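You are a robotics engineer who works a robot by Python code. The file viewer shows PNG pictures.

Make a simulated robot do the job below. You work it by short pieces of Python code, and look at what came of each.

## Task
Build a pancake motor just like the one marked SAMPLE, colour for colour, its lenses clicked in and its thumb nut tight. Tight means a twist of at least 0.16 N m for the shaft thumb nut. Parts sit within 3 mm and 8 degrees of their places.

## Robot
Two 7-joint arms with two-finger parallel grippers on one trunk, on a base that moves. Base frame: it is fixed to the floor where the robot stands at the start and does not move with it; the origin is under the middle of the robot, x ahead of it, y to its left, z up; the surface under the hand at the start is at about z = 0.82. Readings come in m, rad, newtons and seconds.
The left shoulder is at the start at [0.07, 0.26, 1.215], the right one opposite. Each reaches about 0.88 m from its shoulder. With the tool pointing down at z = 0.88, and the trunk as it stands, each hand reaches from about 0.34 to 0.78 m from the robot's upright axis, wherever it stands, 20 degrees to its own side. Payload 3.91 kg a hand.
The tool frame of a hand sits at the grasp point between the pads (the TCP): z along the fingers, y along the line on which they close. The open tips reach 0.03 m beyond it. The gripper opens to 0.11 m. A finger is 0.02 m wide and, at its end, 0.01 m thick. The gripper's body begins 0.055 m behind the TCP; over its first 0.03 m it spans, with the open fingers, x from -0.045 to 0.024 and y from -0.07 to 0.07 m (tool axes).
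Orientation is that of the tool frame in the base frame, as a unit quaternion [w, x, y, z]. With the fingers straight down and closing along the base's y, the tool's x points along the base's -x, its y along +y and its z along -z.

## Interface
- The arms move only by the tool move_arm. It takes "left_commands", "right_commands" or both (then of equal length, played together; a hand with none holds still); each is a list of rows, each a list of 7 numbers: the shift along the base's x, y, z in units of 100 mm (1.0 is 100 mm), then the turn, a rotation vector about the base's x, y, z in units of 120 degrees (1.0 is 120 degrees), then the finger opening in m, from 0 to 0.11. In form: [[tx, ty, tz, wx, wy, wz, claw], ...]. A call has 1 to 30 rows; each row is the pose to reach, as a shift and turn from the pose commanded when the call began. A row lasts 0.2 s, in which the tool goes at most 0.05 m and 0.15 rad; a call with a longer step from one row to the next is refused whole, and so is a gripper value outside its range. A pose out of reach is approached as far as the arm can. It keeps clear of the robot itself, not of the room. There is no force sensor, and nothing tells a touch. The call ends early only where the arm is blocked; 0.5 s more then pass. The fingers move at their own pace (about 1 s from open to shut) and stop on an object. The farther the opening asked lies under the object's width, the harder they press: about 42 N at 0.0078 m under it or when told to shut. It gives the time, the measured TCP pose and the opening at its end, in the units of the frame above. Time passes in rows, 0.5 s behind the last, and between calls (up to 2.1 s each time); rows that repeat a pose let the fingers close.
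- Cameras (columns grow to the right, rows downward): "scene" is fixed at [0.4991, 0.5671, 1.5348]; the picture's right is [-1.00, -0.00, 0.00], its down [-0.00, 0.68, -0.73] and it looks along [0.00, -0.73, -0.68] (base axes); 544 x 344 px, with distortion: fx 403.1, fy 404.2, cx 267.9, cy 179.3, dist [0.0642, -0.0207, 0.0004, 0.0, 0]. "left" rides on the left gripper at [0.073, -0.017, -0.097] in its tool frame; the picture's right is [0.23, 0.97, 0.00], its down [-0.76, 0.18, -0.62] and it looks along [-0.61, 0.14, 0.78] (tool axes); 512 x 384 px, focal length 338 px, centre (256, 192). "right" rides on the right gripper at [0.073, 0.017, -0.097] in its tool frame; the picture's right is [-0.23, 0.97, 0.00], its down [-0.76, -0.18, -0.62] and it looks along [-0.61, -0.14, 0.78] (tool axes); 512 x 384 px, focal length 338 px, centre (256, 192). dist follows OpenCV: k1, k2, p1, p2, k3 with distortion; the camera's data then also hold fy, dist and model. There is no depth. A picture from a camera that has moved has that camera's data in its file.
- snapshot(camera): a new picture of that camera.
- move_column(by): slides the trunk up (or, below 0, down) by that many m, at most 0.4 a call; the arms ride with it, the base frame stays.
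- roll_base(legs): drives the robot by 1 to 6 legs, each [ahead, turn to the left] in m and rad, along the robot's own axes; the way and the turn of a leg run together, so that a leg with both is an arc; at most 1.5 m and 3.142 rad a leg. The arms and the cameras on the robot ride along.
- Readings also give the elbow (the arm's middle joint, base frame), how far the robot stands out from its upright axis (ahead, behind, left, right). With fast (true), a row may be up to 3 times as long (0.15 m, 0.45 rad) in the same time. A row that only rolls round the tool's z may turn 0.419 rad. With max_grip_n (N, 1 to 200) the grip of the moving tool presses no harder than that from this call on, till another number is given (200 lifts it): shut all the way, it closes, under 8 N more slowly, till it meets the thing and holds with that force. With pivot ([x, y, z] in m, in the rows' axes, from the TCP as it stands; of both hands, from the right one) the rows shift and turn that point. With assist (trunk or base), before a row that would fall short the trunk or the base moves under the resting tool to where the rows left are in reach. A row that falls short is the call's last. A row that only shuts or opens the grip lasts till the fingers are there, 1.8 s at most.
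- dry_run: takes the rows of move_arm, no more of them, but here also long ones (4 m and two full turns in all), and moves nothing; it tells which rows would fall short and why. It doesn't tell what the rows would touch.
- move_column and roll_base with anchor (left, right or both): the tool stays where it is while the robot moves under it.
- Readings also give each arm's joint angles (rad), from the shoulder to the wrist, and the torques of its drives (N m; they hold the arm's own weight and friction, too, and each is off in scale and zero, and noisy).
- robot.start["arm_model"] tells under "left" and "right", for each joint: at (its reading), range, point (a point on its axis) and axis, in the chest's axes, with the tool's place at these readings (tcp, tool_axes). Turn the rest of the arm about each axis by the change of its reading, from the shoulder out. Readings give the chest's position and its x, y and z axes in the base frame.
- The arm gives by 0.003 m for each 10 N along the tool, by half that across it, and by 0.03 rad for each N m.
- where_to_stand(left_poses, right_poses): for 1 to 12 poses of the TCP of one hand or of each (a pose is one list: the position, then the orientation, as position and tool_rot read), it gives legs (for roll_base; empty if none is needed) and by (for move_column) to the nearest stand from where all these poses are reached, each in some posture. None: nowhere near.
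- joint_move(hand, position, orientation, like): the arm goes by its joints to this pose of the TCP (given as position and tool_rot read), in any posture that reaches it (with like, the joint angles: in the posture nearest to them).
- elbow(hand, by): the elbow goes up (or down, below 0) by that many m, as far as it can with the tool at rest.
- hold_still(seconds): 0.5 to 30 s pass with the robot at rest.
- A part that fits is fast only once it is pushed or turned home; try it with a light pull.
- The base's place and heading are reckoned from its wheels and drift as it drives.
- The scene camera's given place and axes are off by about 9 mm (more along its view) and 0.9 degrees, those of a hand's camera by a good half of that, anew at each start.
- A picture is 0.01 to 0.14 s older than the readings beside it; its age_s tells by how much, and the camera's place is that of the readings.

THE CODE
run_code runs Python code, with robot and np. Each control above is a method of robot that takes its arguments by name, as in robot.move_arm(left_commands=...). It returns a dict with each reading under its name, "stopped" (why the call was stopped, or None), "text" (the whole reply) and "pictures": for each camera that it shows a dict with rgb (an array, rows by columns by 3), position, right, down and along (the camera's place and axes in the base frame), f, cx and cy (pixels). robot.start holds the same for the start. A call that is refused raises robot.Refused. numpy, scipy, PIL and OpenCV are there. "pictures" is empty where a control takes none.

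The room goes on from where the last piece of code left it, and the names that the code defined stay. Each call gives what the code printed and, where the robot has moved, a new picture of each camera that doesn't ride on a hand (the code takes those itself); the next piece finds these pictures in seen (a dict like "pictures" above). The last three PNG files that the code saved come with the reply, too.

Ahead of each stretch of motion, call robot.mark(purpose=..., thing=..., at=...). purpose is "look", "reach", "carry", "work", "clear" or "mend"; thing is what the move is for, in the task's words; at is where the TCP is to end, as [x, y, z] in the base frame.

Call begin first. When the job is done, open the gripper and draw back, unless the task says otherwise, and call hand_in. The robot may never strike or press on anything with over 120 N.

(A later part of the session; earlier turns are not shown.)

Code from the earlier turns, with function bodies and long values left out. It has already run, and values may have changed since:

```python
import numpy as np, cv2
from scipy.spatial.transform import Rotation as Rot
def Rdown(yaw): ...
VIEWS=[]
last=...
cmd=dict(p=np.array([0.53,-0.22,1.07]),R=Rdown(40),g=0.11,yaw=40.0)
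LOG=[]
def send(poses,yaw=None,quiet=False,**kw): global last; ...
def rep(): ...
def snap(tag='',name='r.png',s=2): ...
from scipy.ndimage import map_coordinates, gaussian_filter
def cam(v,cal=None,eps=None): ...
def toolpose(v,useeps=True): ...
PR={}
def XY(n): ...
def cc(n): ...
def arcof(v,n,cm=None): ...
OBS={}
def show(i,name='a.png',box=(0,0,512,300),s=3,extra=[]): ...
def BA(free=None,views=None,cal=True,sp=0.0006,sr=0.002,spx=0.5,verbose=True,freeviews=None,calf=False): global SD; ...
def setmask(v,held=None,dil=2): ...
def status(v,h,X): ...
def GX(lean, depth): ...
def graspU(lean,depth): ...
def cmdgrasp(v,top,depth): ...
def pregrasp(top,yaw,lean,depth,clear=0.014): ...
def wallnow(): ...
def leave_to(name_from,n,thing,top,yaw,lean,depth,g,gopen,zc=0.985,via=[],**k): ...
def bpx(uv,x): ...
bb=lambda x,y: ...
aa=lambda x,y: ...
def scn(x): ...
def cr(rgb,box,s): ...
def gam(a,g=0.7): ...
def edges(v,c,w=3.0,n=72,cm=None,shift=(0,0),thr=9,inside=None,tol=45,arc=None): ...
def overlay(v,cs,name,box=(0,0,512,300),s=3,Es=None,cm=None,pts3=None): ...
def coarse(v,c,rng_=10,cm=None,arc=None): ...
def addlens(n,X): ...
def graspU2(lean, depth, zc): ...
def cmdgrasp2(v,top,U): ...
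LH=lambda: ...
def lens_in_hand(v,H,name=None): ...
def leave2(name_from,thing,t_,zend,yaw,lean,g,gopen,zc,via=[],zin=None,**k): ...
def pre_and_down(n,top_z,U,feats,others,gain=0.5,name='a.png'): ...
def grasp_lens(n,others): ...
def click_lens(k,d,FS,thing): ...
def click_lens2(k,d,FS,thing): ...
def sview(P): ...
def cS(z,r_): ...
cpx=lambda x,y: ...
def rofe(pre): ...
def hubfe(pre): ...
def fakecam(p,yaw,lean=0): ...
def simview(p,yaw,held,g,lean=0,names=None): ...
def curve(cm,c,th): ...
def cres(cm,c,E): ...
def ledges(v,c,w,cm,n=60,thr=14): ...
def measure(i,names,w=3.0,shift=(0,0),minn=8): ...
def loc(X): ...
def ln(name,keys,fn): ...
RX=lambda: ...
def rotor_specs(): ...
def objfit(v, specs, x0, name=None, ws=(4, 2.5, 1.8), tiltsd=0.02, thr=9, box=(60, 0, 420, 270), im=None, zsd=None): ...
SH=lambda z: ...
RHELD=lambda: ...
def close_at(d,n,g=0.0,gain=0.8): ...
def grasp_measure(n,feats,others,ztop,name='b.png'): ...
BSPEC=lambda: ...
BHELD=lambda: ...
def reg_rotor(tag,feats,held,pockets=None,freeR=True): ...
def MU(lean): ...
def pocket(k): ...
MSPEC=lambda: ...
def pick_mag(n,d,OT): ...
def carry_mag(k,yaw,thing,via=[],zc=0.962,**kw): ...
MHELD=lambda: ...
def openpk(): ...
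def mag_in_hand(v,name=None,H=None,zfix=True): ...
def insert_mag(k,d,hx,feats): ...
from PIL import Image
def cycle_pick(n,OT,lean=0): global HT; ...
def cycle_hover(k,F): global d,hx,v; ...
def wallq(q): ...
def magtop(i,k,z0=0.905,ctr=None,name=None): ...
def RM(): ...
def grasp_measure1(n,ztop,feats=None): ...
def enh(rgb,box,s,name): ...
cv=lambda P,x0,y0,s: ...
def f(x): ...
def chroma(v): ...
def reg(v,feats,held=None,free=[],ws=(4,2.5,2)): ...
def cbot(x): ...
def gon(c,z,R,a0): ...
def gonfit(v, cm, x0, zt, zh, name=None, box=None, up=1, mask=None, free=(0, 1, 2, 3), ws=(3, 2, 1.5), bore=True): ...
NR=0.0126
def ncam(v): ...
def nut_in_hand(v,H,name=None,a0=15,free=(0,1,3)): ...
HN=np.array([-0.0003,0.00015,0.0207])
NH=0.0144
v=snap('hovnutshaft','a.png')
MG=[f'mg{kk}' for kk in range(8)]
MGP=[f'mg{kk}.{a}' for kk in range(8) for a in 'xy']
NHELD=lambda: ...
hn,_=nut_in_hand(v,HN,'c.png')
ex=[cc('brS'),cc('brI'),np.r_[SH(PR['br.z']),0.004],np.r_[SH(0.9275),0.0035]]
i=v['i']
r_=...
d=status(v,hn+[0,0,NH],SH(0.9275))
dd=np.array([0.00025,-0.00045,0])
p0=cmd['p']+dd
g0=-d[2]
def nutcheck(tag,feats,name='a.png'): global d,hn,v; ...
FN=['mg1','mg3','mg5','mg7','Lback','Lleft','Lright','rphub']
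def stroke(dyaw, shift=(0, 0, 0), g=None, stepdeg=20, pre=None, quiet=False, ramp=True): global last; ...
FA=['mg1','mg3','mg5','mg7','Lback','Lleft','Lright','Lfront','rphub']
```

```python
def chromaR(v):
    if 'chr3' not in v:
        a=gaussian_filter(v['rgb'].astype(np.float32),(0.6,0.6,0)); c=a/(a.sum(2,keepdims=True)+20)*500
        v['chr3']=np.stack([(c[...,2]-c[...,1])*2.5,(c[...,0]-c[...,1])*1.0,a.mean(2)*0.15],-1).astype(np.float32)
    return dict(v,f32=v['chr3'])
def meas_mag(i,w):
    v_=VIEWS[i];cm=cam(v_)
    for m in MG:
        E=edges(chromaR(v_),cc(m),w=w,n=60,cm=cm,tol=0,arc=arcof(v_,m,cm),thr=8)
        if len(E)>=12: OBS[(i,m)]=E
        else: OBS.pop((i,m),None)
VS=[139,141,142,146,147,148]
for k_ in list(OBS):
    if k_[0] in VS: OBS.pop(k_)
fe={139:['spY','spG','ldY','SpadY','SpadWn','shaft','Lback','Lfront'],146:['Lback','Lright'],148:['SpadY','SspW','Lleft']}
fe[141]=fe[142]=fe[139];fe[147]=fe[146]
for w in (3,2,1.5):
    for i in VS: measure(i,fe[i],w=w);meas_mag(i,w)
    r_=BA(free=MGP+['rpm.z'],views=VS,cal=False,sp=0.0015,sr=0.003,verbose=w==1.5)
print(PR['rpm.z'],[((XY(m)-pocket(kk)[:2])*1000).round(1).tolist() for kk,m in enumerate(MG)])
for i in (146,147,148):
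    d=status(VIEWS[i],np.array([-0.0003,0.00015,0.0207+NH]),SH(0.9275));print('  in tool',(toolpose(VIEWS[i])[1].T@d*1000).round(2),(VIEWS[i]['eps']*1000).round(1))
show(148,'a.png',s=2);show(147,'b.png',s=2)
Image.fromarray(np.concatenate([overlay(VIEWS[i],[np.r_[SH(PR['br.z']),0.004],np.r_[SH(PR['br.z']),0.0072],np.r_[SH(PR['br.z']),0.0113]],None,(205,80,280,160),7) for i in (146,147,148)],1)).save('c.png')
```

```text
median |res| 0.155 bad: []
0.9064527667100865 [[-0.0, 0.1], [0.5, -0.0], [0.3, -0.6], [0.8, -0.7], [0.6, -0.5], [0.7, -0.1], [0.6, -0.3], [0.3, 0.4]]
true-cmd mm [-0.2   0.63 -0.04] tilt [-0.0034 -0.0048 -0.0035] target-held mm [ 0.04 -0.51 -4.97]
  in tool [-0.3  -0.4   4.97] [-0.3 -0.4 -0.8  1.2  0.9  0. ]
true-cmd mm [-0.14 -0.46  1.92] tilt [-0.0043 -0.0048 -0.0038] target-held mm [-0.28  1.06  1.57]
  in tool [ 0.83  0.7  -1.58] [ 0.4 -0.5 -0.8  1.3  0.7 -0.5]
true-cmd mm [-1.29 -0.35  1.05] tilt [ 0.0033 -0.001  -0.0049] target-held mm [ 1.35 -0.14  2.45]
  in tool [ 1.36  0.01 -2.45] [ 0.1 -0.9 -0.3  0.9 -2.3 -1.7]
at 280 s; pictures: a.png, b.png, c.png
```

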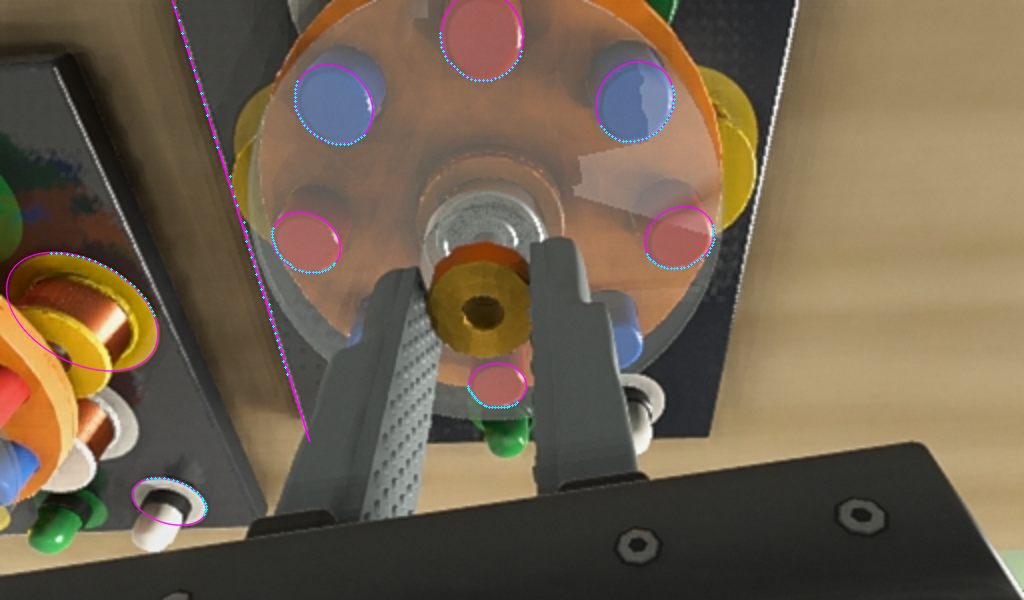

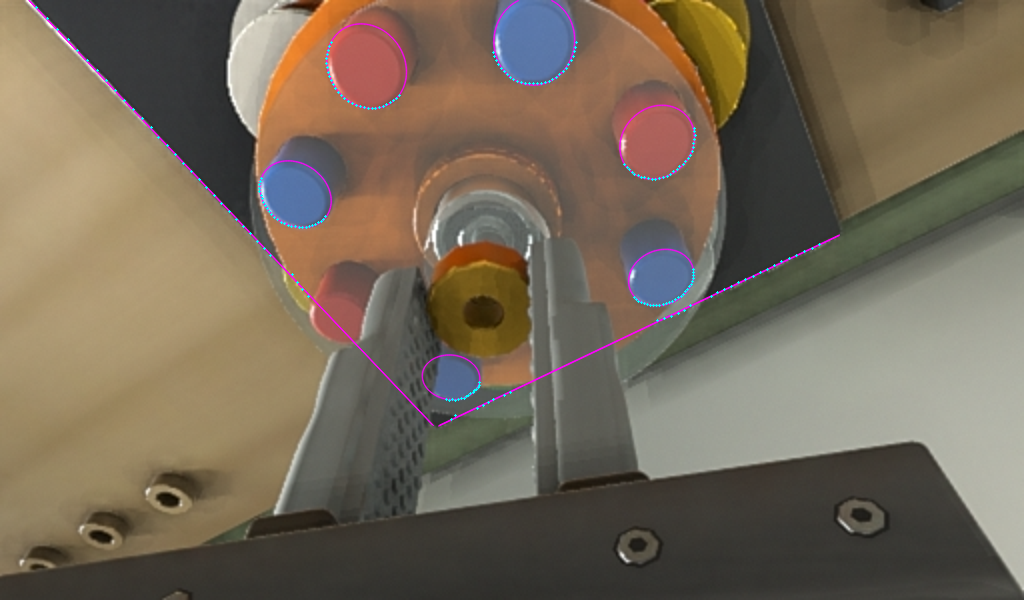

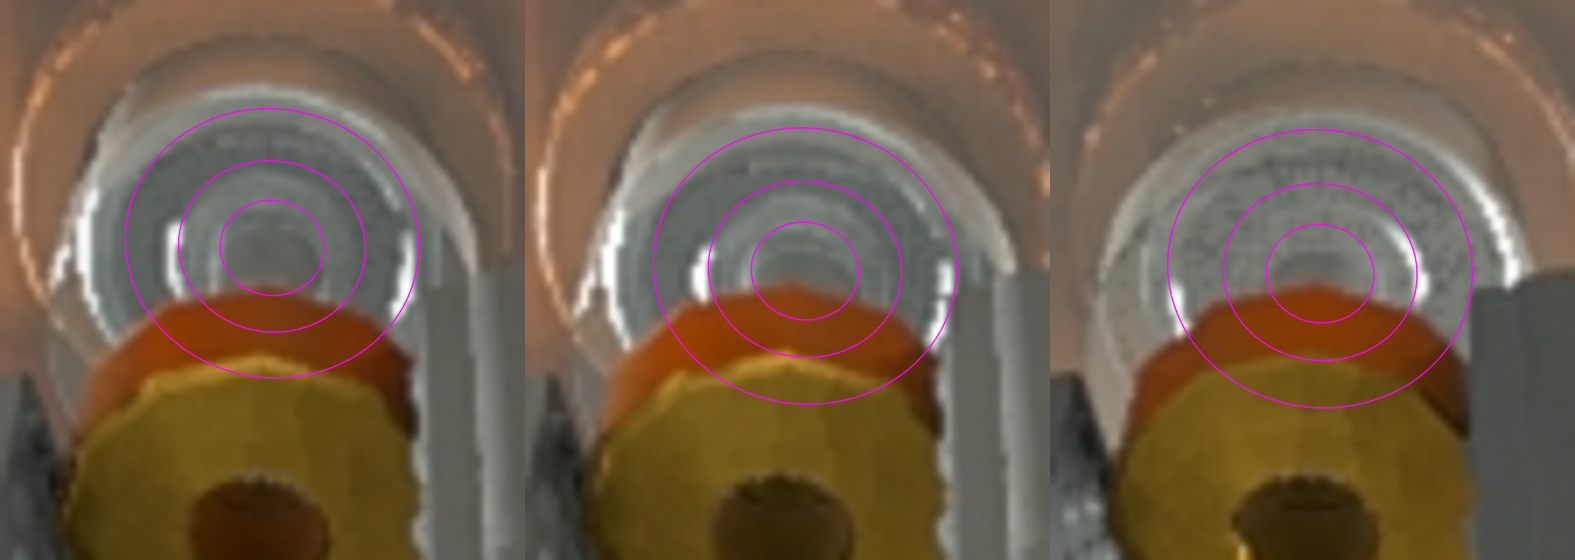

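```python
stroke(-160,shift=(0.0,0.0,-0.0005),stepdeg=20)
def nutcheck(tag,feats,name='a.png',held=True,free=[]):
    global v,hn,d
    v=snap(tag,None);i=v['i'];setmask(v,NHELD())
    for w in (3,2,1.5):
        measure(i,feats,w=w);meas_mag(i,w);r_=BA(free=free,views=[i],cal=False,sp=0.0015,sr=0.003,verbose=False)
    print({k_[1]:(len(x),round(float(np.median(np.abs(x))),2)) for k_,x in r_.items()},(v['eps']*1000).round(1))
    if held:
        hn,xg_=nut_in_hand(v,HN,'c.png');print('in hand',(hn*1000).round(2))
        d=status(v,hn+[0,0,NH],SH(0.9275));print('nut top z',round(0.9275-d[2]+NH,4),'in tool',(toolpose(v)[1].T@d*1000).round(2))
    show(i,name,s=2)
nutcheck('turn2',['spY','spG','ldY','ldG','Lback','SpadY'])
```

```text
t 282.8 pos [0.6776 0.0065 0.9606] err mm [ 0.2 -0.8  2. ] rot [-0.002  0.002  0.001] gap 0.0242 
  q [ 1.361  0.539 -1.703  1.37  -1.304 -0.129  2.578] tq [22.39  0.54  6.87 -0.41  0.75 -0.38  0.08]
view 149 turn2
{'Lback': (12, 0.11), 'SpadY': (29, 0.11), 'mg2': (21, 0.23), 'mg3': (29, 0.23), 'mg4': (29, 0.21), 'mg5': (29, 0.11), 'mg6': (29, 0.31), 'mg7': (12, 0.19)} [-0.1 -0.9 -0.7  5.4  2.9  3.1]
gon [ 0.07  0.04 12.6 ] 17.3 res 0.35 61
in hand [-0.07  0.04 20.7 ]
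true-cmd mm [ 0.18 -1.18  0.98] tilt [0.0023 0.0003 0.0034] target-held mm [-0.44  0.54  3.02]
nut top z 0.9389 in tool [ 0.28  0.65 -3.02]
at 283 s; pictures: scene, c.png, a.png
```

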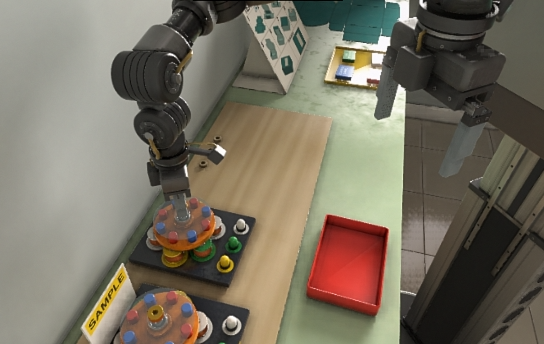

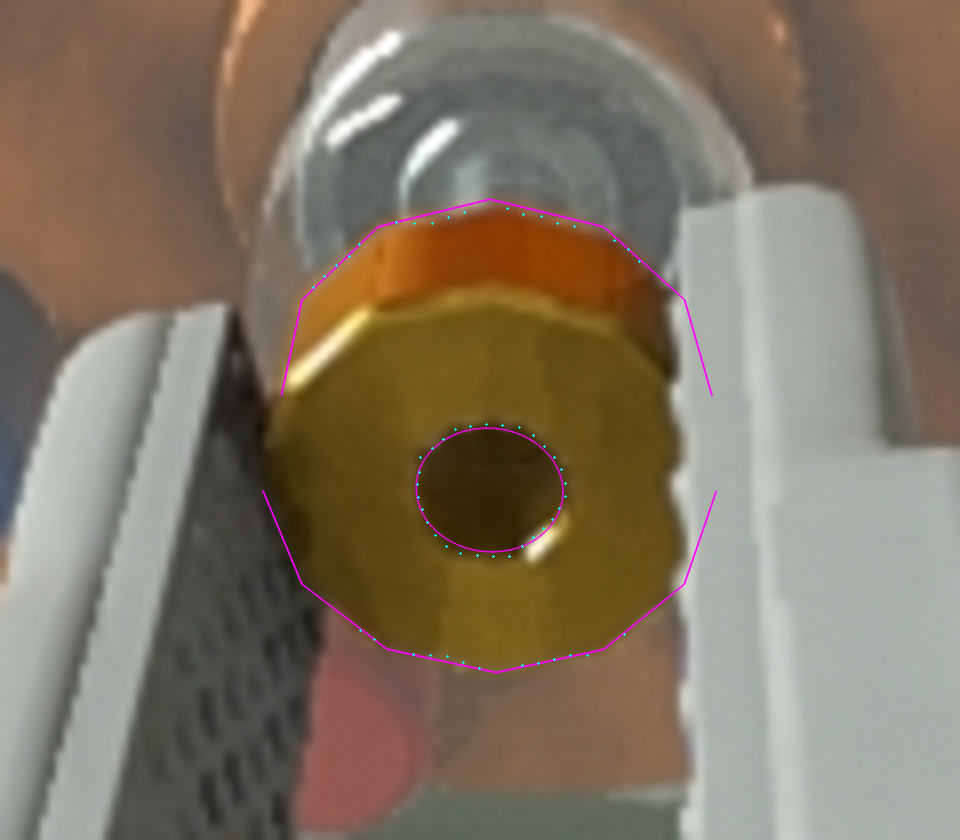

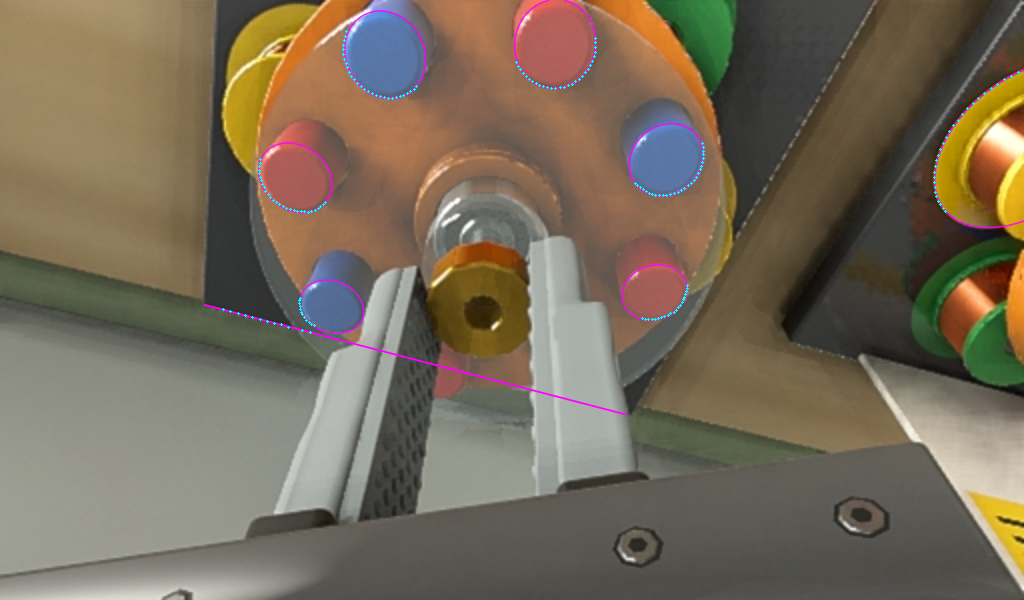

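```python
print(cmd['p'])
p0=cmd['p'].copy()
send([(p0+[0,0,0.003],cmd['R'],0.0),(p0+[0,0,0.005],cmd['R'],0.0)])
nutcheck('pull',['spY','spG','ldY','ldG','Lback','SpadY'])
```

```text
[0.6774 0.0073 0.9586]
t 283.5 pos [0.6777 0.0065 0.9607] err mm [ 0.3 -0.8 -2.9] rot [-0.004  0.001 -0.001] gap 0.0242 
  q [ 1.363  0.539 -1.7    1.375 -1.307 -0.129  2.585] tq [28.16  0.97 10.41 -0.01  0.66 -0.41  0.08]
view 150 pull
{'Lback': (13, 0.11), 'SpadY': (30, 0.09), 'mg2': (21, 0.26), 'mg3': (29, 0.24), 'mg4': (29, 0.23), 'mg5': (29, 0.21), 'mg6': (29, 0.29), 'mg7': (12, 0.2), 'mg0': (12, 0.19)} [-0.1 -0.8 -0.6  4.6  3.   2.6]
gon [ 0.03  0.05 12.6 ] 17.3 res 0.35 63
in hand [-0.03  0.05 20.7 ]
true-cmd mm [ 0.24 -1.13 -3.95] tilt [0.0005 0.0019 0.0022] target-held mm [-0.41  0.56  2.94]
nut top z 0.939 in tool [ 0.25  0.65 -2.94]
at 284 s; pictures: scene, c.png, a.png
```

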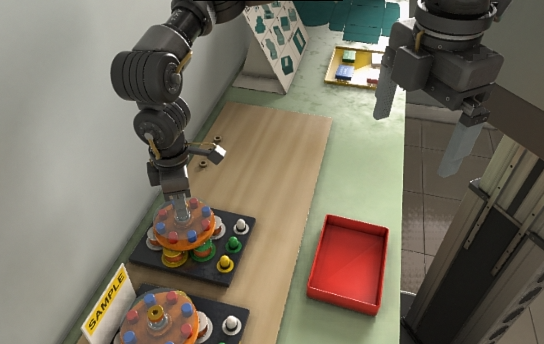

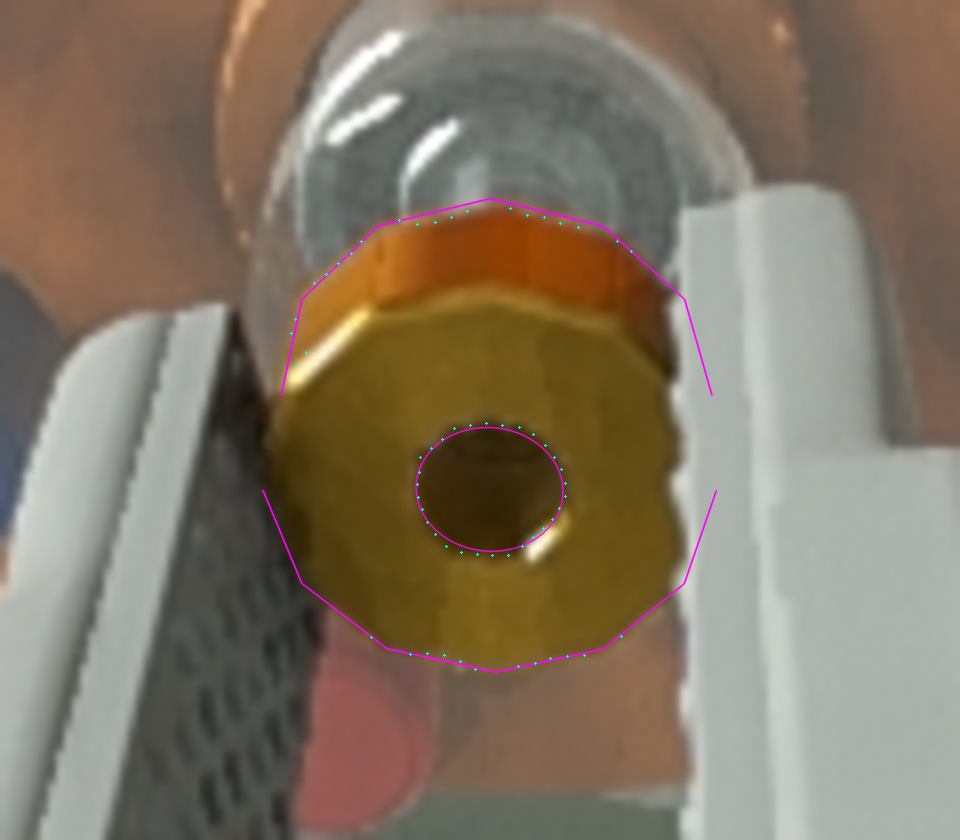

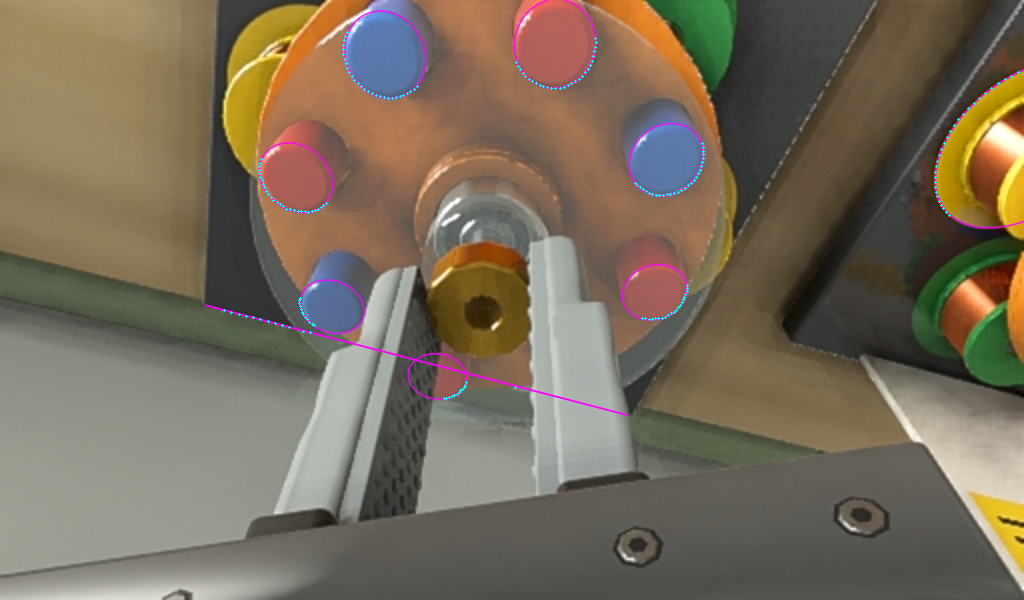

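```python
def rollrows(dyaw,sh,g,stepdeg=22,a0=0.0):
    A=abs(dyaw);sg=np.sign(dyaw);n=int(np.ceil((A-20)/stepdeg));ang=np.r_[10,10+(A-20)*np.arange(1,n+1)/n,A]
    return [[*map(float,np.array(sh)/0.1),0.0,0.0,float((a0+sg*a)/120),float(g)] for a in ang]
def play(rows,dyaw,sh,quiet=False):
    global last
    last=robot.move_arm(right_commands=rows)
    y=cmd['yaw']+dyaw;cmd.update(p=cmd['p']+np.array(sh),R=Rdown(y),g=rows[-1][6],yaw=y)
    LOG.append((dict(cmd),{k:x for k,x in last.items() if k!='pictures'}))
    if not quiet: rep()
    if last['stopped']: print('STOPPED',last['stopped'],last['text'])
def row(sh,a,g): return [*map(float,np.array(sh)/0.1),0.0,0.0,float(a/120),float(g)]
sh=np.array([0.6772,0.0071,0.9600])-cmd['p']
rows=[row(sh,0,0.0),row(sh,0,0.036)]+rollrows(330,sh,0.036)
r_=robot.dry_run(right_commands=rows);print(len(rows),r_['text'])
assert 'every row is in reach' in r_['text']
play(rows,330,sh)
nutcheck('wind1',['Lback','spY','spG','ldY','ldG','SpadY'],held=False)
xg=gonfit(v,cam(v),[0.6772,0.0068,NR,cmd['yaw']+15],0.939,0.939-0.0102,'c.png',free=(0,1,3))
d=status(v,HN,np.r_[xg[:2],0.939]);print((toolpose(v)[1].T@d*1000).round(2))
```

```text
19 every row is in reach
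t 288.0 pos [0.6762 0.005  0.9609] err mm [-1.  -2.1  0.9] rot [0.    0.002 0.001] gap 0.0362 
  q [ 1.655  0.424 -2.34   1.48  -0.843  0.138 -2.932] tq [24.    0.16  6.54 -2.28  0.   -0.24  0.09]
view 151 wind1
{'Lback': (14, 0.27), 'mg0': (30, 0.24), 'mg2': (29, 0.1), 'mg3': (29, 0.26), 'mg4': (29, 0.19), 'mg5': (30, 0.07), 'mg6': (25, 0.3)} [ 1.  -0.8 -2.  -0.8 -0.7  0.4]
gon [677.38   6.01  12.6 ] 362.3 res 0.44 90
true-cmd mm [-0.54 -1.16 -0.47] tilt [-0.0008 -0.0009  0.0009] target-held mm [0.38 0.02 0.17]
[-0.36  0.12 -0.17]
at 288 s; pictures: scene, a.png, c.png
```

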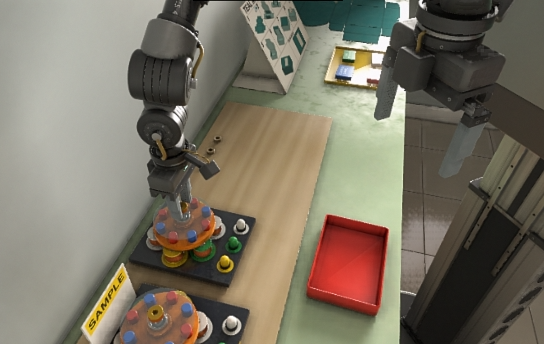

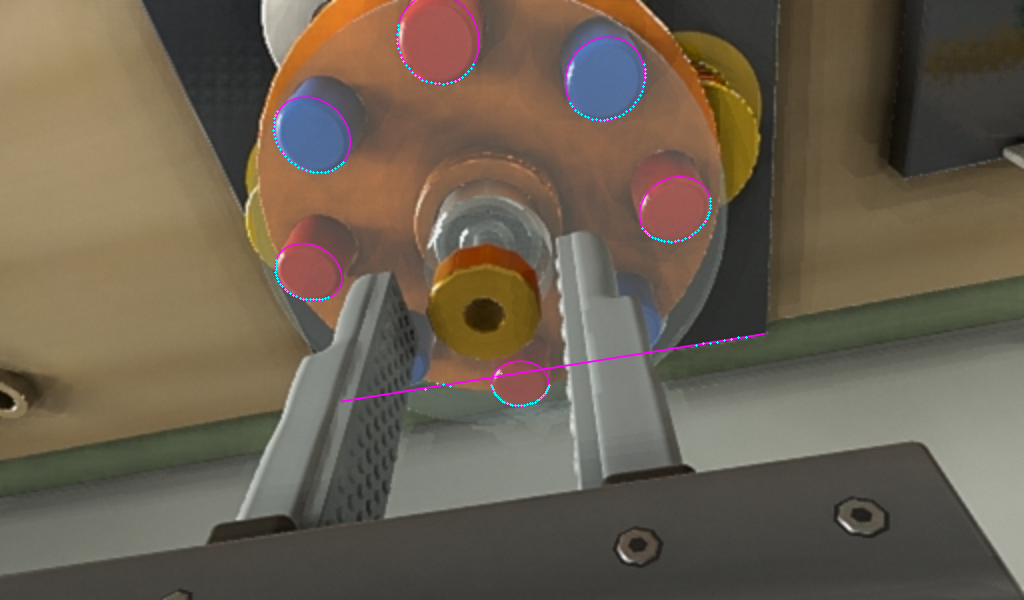

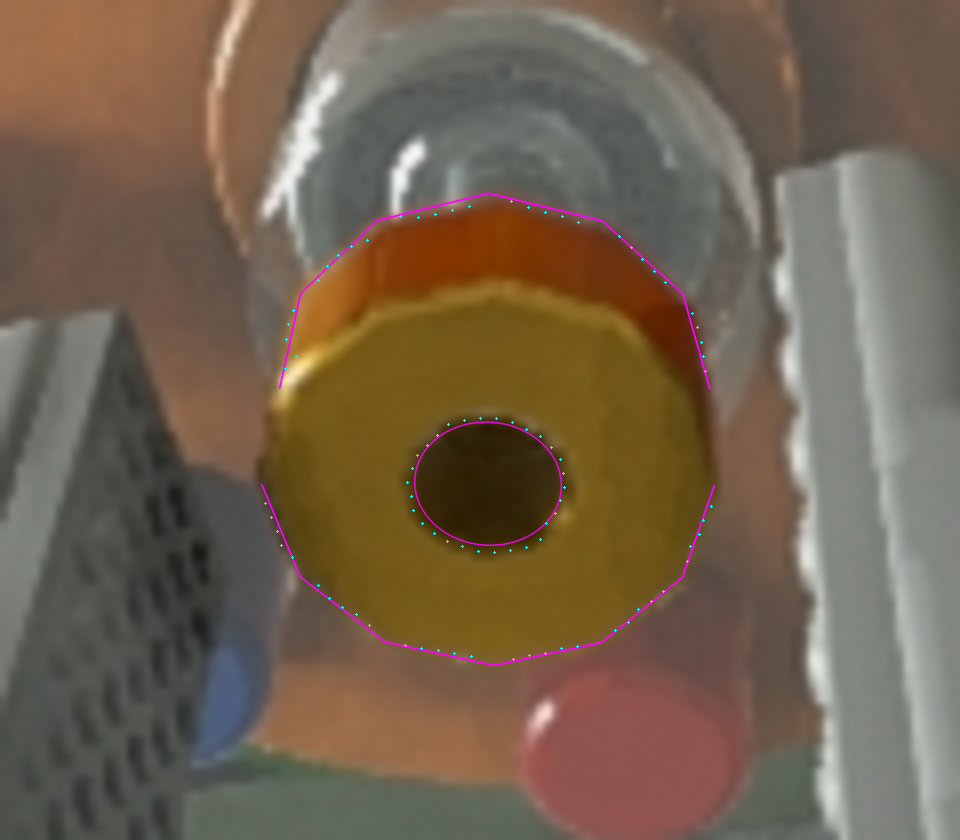

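```python
def screw(A,dz,quiet=False):
    sh=np.array([0,0,-dz]);n=int(np.ceil((A-16)/22));ang=np.r_[8,8+(A-16)*np.arange(1,n+1)/n,A]
    play([row([0,0,0],0,0.0)]+[row(sh,-a,0.0) for a in ang],-A,sh,quiet)
z0=last['right_position'][2]
screw(330,0.001)
print('dz reading',last['right_position'][2]-z0)
nutcheck('turn3',['spY','spG','ldY','ldG','Lback','SpadY'])
```

```text
t 292.3 pos [0.6766 0.0062 0.9588] err mm [-0.6 -0.9 -0.2] rot [-0.003  0.006 -0.005] gap 0.024 
  q [ 1.379  0.532 -1.749  1.37  -1.276 -0.105  2.595] tq [24.85  0.38  9.37 -0.41  0.96 -0.47  0.05]
dz reading -0.0020999999999999908
view 152 turn3
{'Lback': (11, 0.12), 'SpadY': (29, 0.14), 'mg0': (12, 0.05), 'mg2': (21, 0.26), 'mg3': (30, 0.3), 'mg4': (28, 0.24), 'mg5': (29, 0.27), 'mg6': (29, 0.09)} [ 0.6 -0.3 -0.6  3.8  1.9  2.7]
gon [ 0.97 -0.07 12.6 ] 16.1 res 0.3 63
in hand [-0.97 -0.07 20.7 ]
true-cmd mm [-0.11 -1.12 -0.63] tilt [-0.0021  0.0072 -0.0028] target-held mm [-0.63  0.68  4.23]
nut top z 0.9377 in tool [ 0.47  0.82 -4.23]
at 292 s; pictures: scene, c.png, a.png
```

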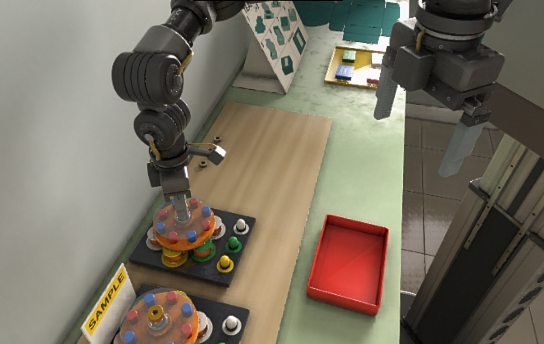

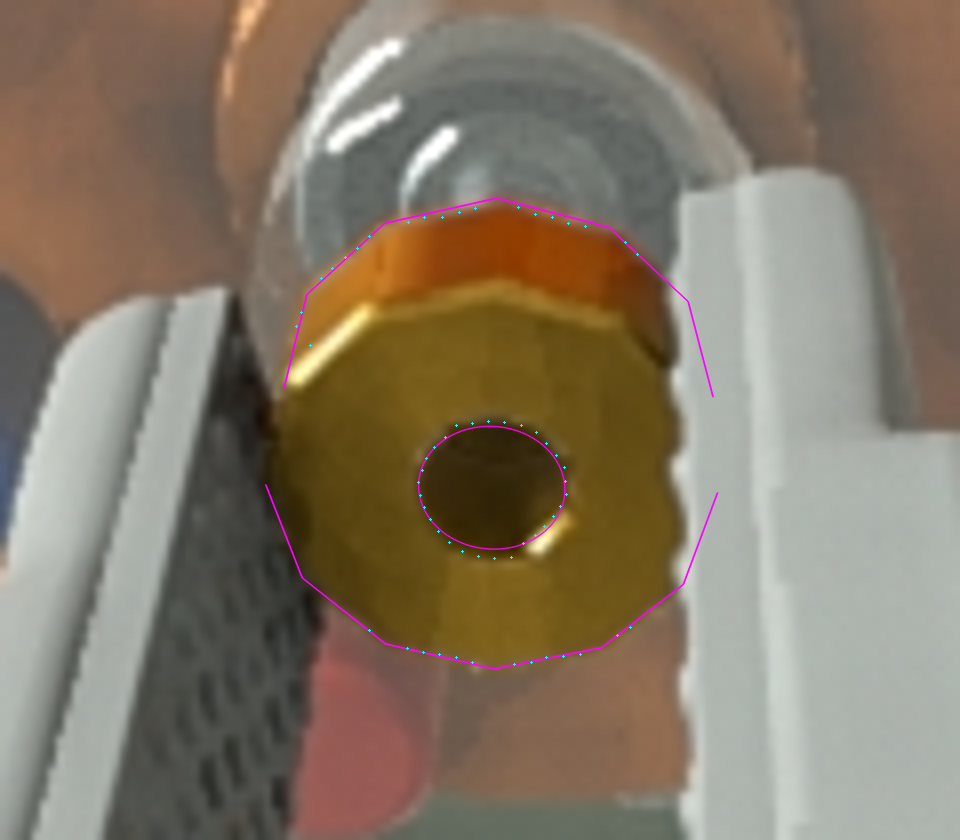

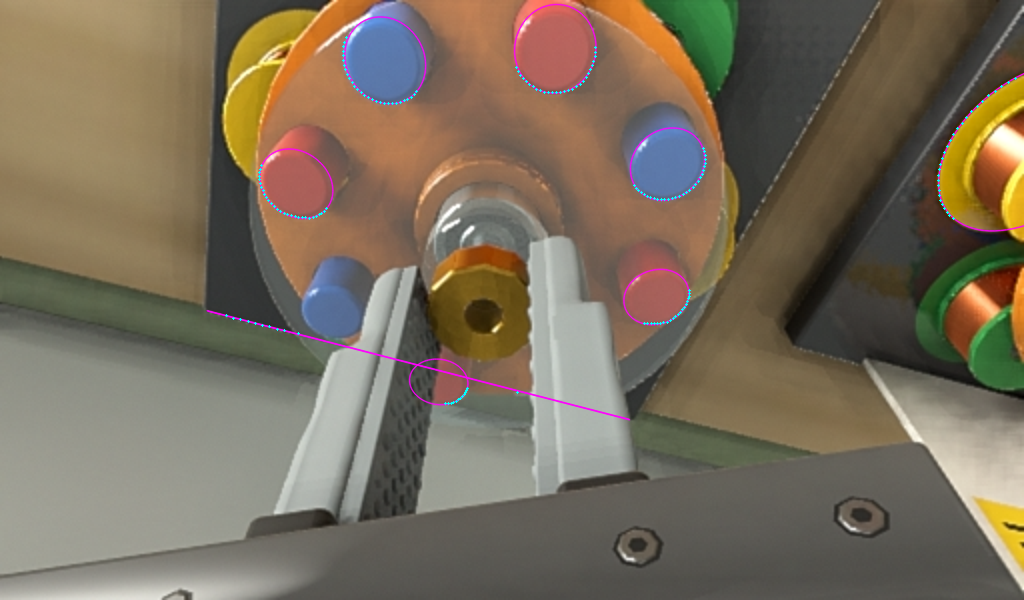

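```python
def wind(A=330,sh=(0,0,0),quiet=False):
    sh=np.array(sh,float);n=int(np.ceil((A-16)/22));ang=np.r_[8,8+(A-16)*np.arange(1,n+1)/n,A]
    play([row([0,0,0],0,0.036)]+[row(sh,a,0.036) for a in ang],A,sh,quiet)
def play(rows,dyaw,sh,quiet=False):
    global last
    last=robot.move_arm(right_commands=rows,max_grip_n=GN)
    y=cmd['yaw']+dyaw;cmd.update(p=cmd['p']+np.array(sh),R=Rdown(y),g=rows[-1][6],yaw=y)
    LOG.append((dict(cmd),{k:x for k,x in last.items() if k!='pictures'}))
    if not quiet: rep()
    if last['stopped']: print('STOPPED',last['stopped'],last['text'])
GN=22
def nutz(v,xy,z0,name=None):
    # height of the nut's top with its axis held at xy
    cm=cam(v);out=[]
    for z in (z0-0.001,z0+0.001):
        import io,contextlib
        with contextlib.redirect_stdout(io.StringIO()):
            x=gonfit(v,cm,[xy[0],xy[1],NR,v['cmd']['yaw']+15],z,z-0.0102,name,free=(0,1,3),ws=(3,2,1.5))
        ax=toolpose(v)[1][:2,0];out.append(((x[:2]-xy)@ax,x))
    f_=out[0][0]/(out[0][0]-out[1][0]);return z0-0.001+0.002*f_,(out[0][1][3]-v['cmd']['yaw']-15)
SXY=SH(0.93)[:2]
for i in (147,148,149,150,151,152): print(i,np.round(nutz(VIEWS[i],SXY,0.939),4))
wind()
screw(330,0.0011)
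nutcheck('turn4',['spY','spG','ldY','ldG','Lback','SpadY']);print(nutz(v,SXY,0.937))
```

```text
147 [ 0.9415 -0.5588]
148 [ 0.9421 -1.792 ]
149 [0.9393 2.718 ]
150 [0.9394 0.9189]
151 [0.9397 1.162 ]
152 [0.9385 1.007 ]
t 296.6 pos [0.6773 0.0079 0.9588] err mm [ 0.1  0.8 -0.2] rot [-0.003 -0.004  0.001] gap 0.036 
  q [ 1.667  0.41  -2.375  1.48  -0.813  0.147 -2.915] tq [23.92  0.05  6.16 -2.93 -0.07 -0.29 -0.01]
t 301.2 pos [0.6775 0.0066 0.9568] err mm [ 0.3 -0.5 -1.1] rot [-0.006  0.003 -0.005] gap 0.0245 
  q [ 1.333  0.534 -1.667  1.349 -1.321 -0.148  2.562] tq [23.58  0.76  8.69  0.49  1.03 -0.19  0.06]
view 153 turn4
{'Lback': (10, 0.12), 'SpadY': (28, 0.17), 'mg0': (12, 0.13), 'mg2': (20, 0.06), 'mg3': (30, 0.25), 'mg4': (28, 0.13), 'mg5': (29, 0.31), 'mg6': (29, 0.29)} [ 0.2 -0.5 -0.4  4.1  2.4  2.8]
gon [ 0.59 -0.06 12.6 ] 17.7 res 0.28 64
in hand [-0.59 -0.06 20.7 ]
true-cmd mm [ 0.14 -1.02 -0.61] tilt [-0.002   0.0058 -0.0019] target-held mm [-0.55  0.67  5.31]
nut top z 0.9366 in tool [ 0.4   0.79 -5.31]
(np.float64(0.9372674460528311), np.float64(2.222422481109824))
at 301 s; pictures: scene, c.png, a.png
```

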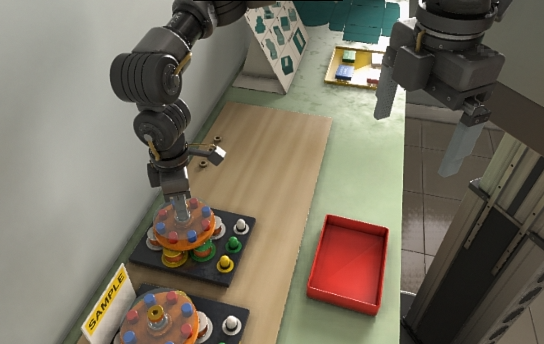

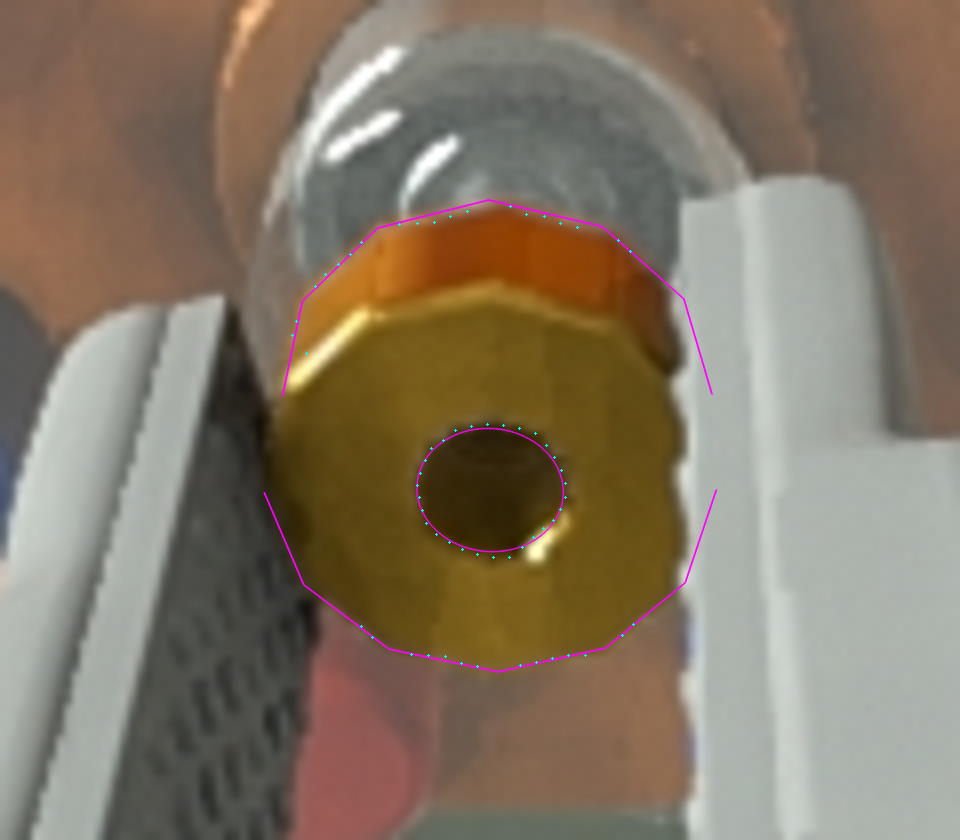

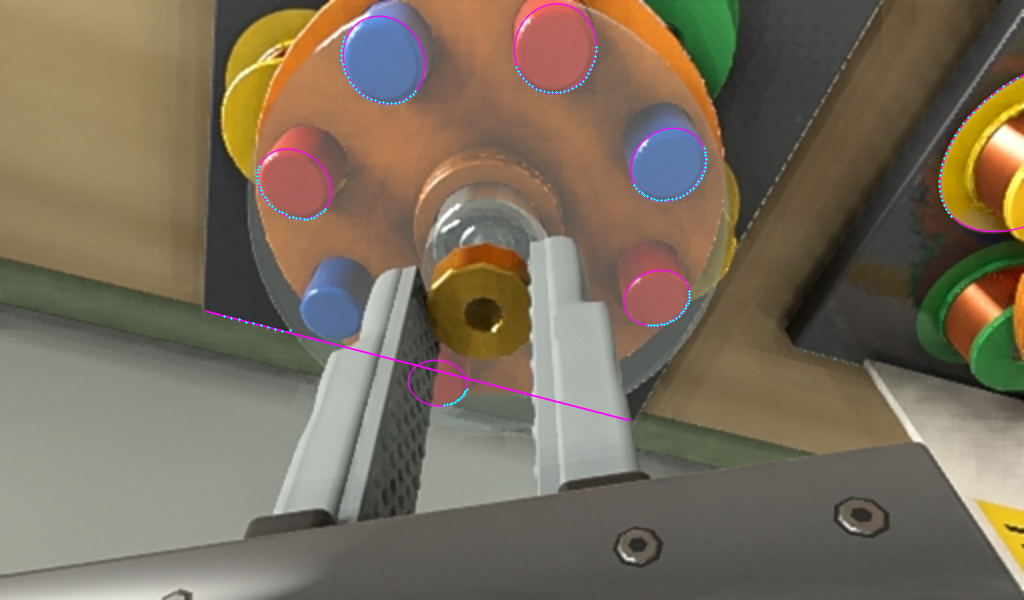

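```python
wind(sh=(0,-0.0003,-0.0003))
screw(330,0.001)
nutcheck('turn5',['spY','spG','ldY','ldG','Lback','SpadY']);print(nutz(v,SXY,0.936))
```

```text
t 305.5 pos [0.6772 0.0076 0.9576] err mm [0.  0.8 0. ] rot [-0.    -0.002  0.005] gap 0.0357 
  q [ 1.621  0.429 -2.306  1.456 -0.864  0.119 -2.958] tq [24.6   1.03  6.35 -2.28 -0.07 -0.3   0.08]
t 310.4 pos [0.6765 0.006  0.955 ] err mm [-0.7 -0.8 -1.6] rot [-0.002 -0.    -0.001] gap 0.0244 
  q [ 1.354  0.538 -1.707  1.365 -1.292 -0.133  2.576] tq [23.9   0.63  7.93  0.05  0.18  0.07 -0.01]
view 154 turn5
{'Lback': (12, 0.07), 'SpadY': (27, 0.15), 'mg2': (21, 0.1), 'mg3': (30, 0.31), 'mg4': (29, 0.19), 'mg5': (29, 0.27), 'mg6': (29, 0.31), 'mg7': (12, 0.17)} [ 0.8 -1.  -1.2  4.7  0.9  2.3]
gon [-0.02 -0.11 12.6 ] 17.8 res 0.24 63
in hand [ 0.02 -0.11 20.7 ]
true-cmd mm [ 0.73 -0.57 -0.76] tilt [ 0.0018  0.0018 -0.0005] target-held mm [-0.71  0.59  6.76]
nut top z 0.9351 in tool [ 0.54  0.77 -6.75]
(np.float64(0.9360161030709747), np.float64(2.7692755395614697))
at 310 s; pictures: scene, c.png, a.png
```

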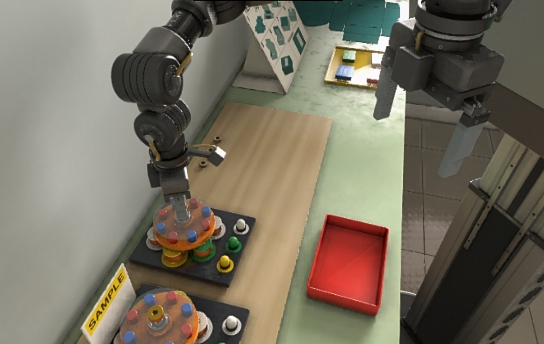

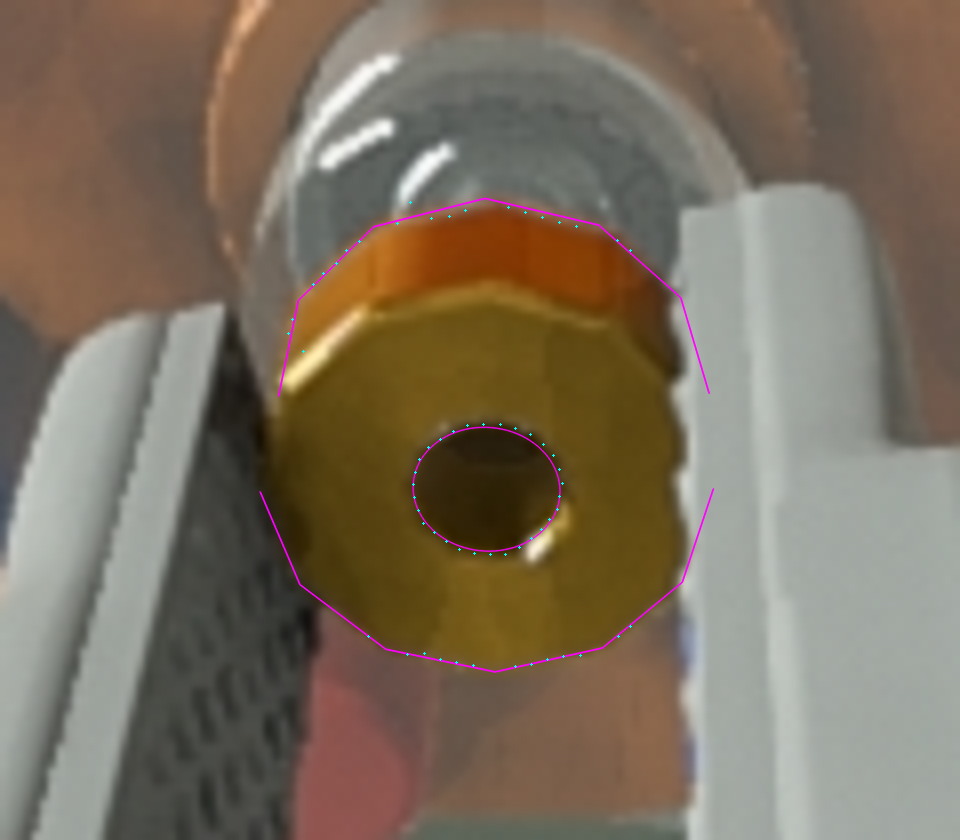

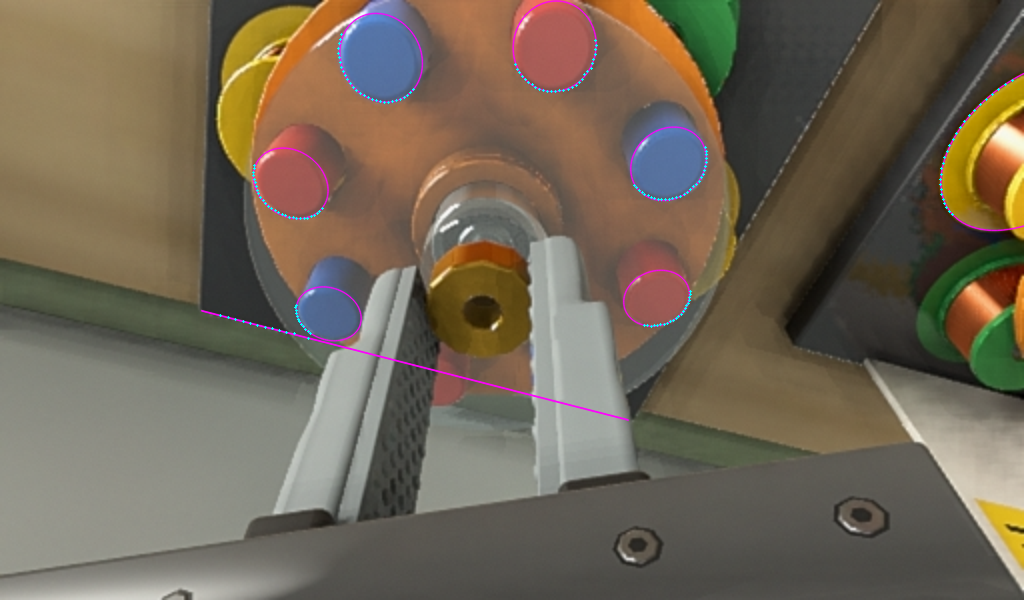

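```python
r_=robot.snapshot(camera='right');print(list(r_.keys()))
def tq7(n=6):
    T=[robot.snapshot(camera='right').get('right_joint torques') for _ in range(n)]
    return None if T[0] is None else np.array(T)[:,6]
print(tq7())
def seg(A,dz=0.0,first=False):
    sh=np.array([0,0,-dz])
    if A>30: n=int(np.ceil((A-14)/18));ang=np.r_[7,7+(A-14)*np.arange(1,n+1)/n,A]
    else: n=int(np.ceil(A/7));ang=A*np.arange(1,n+1)/n
    play(([row([0,0,0],0,0.0)] if first else [])+[row(sh,-a,0.0) for a in ang],-A,sh)
    q=last['right_tool_rot'];Rm=Rot.from_quat([q[1],q[2],q[3],q[0]]);e=(Rm*cmd['R'].inv()).as_rotvec()[2]
    T=tq7();t=last['right_joint torques'][6] if T is None else T.mean()
    print('   yaw',cmd['yaw'],'torque',round(float(t),3),T,'lag',round(e,4),'gap',last['right_finger_gap']);return t,e
wind(sh=(0,0,-0.0003))
for j in range(3):
    t,e=seg(110,0.0003,first=j==0)
    if t>0.16 or e>0.009 or last['right_finger_gap']>0.0249: break
nutcheck('turn6',['spY','spG','ldY','ldG','Lback','SpadY']);print(nutz(v,SXY,0.935))
```

```text
['stopped', 'text', 'taken', 'pictures']
None
t 314.6 pos [0.6767 0.0073 0.9552] err mm [-0.5  0.5 -1.1] rot [ 0.002 -0.002  0.005] gap 0.0353 
  q [ 1.648  0.419 -2.346  1.471 -0.834  0.134 -2.934] tq [24.81  0.97  6.08 -2.88  0.08 -0.35  0.05]
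t 317.5 pos [0.6782 0.0072 0.9568] err mm [1.  0.4 0.8] rot [-0.002 -0.001 -0.001] gap 0.0243 
  q [ 1.471  0.511 -1.946  1.403 -1.14  -0.019 -1.182] tq [22.41  1.26  7.2  -0.7  -0.21 -0.02  0.09]
   yaw 235 torque 0.09 None lag -0.0013 gap 0.0243
t 319.4 pos [0.6771 0.0074 0.9566] err mm [-0.1  0.6  0.9] rot [-0.001 -0.002 -0.   ] gap 0.0251 
  q [ 1.363  0.532 -1.737  1.365 -1.271 -0.124  0.665] tq [23.43  1.6   7.74 -0.08  0.04 -0.26  0.03]
   yaw 125 torque 0.03 None lag -0.0005 gap 0.0251
view 155 turn6
{'spG': (26, 0.21), 'ldG': (16, 0.33), 'Lback': (20, 0.04), 'mg0': (29, 0.36), 'mg1': (29, 0.2), 'mg3': (20, 0.27), 'mg5': (30, 0.13), 'mg6': (29, 0.35), 'mg7': (29, 0.25)} [-0.4 -0.3  0.4  1.  -0.6  2. ]
gon [-0.85 -0.03 12.6 ] 7.6 res 0.38 64
in hand [ 0.85 -0.03 20.7 ]
true-cmd mm [-1.26  1.4   0.31] tilt [-0.0015 -0.0045 -0.0005] target-held mm [ 0.55 -0.7   6.58]
nut top z 0.9353 in tool [ 0.91 -0.07 -6.58]
(np.float64(0.9369961750700546), np.float64(-7.652275828074551))
at 319 s; pictures: scene, c.png, a.png
```

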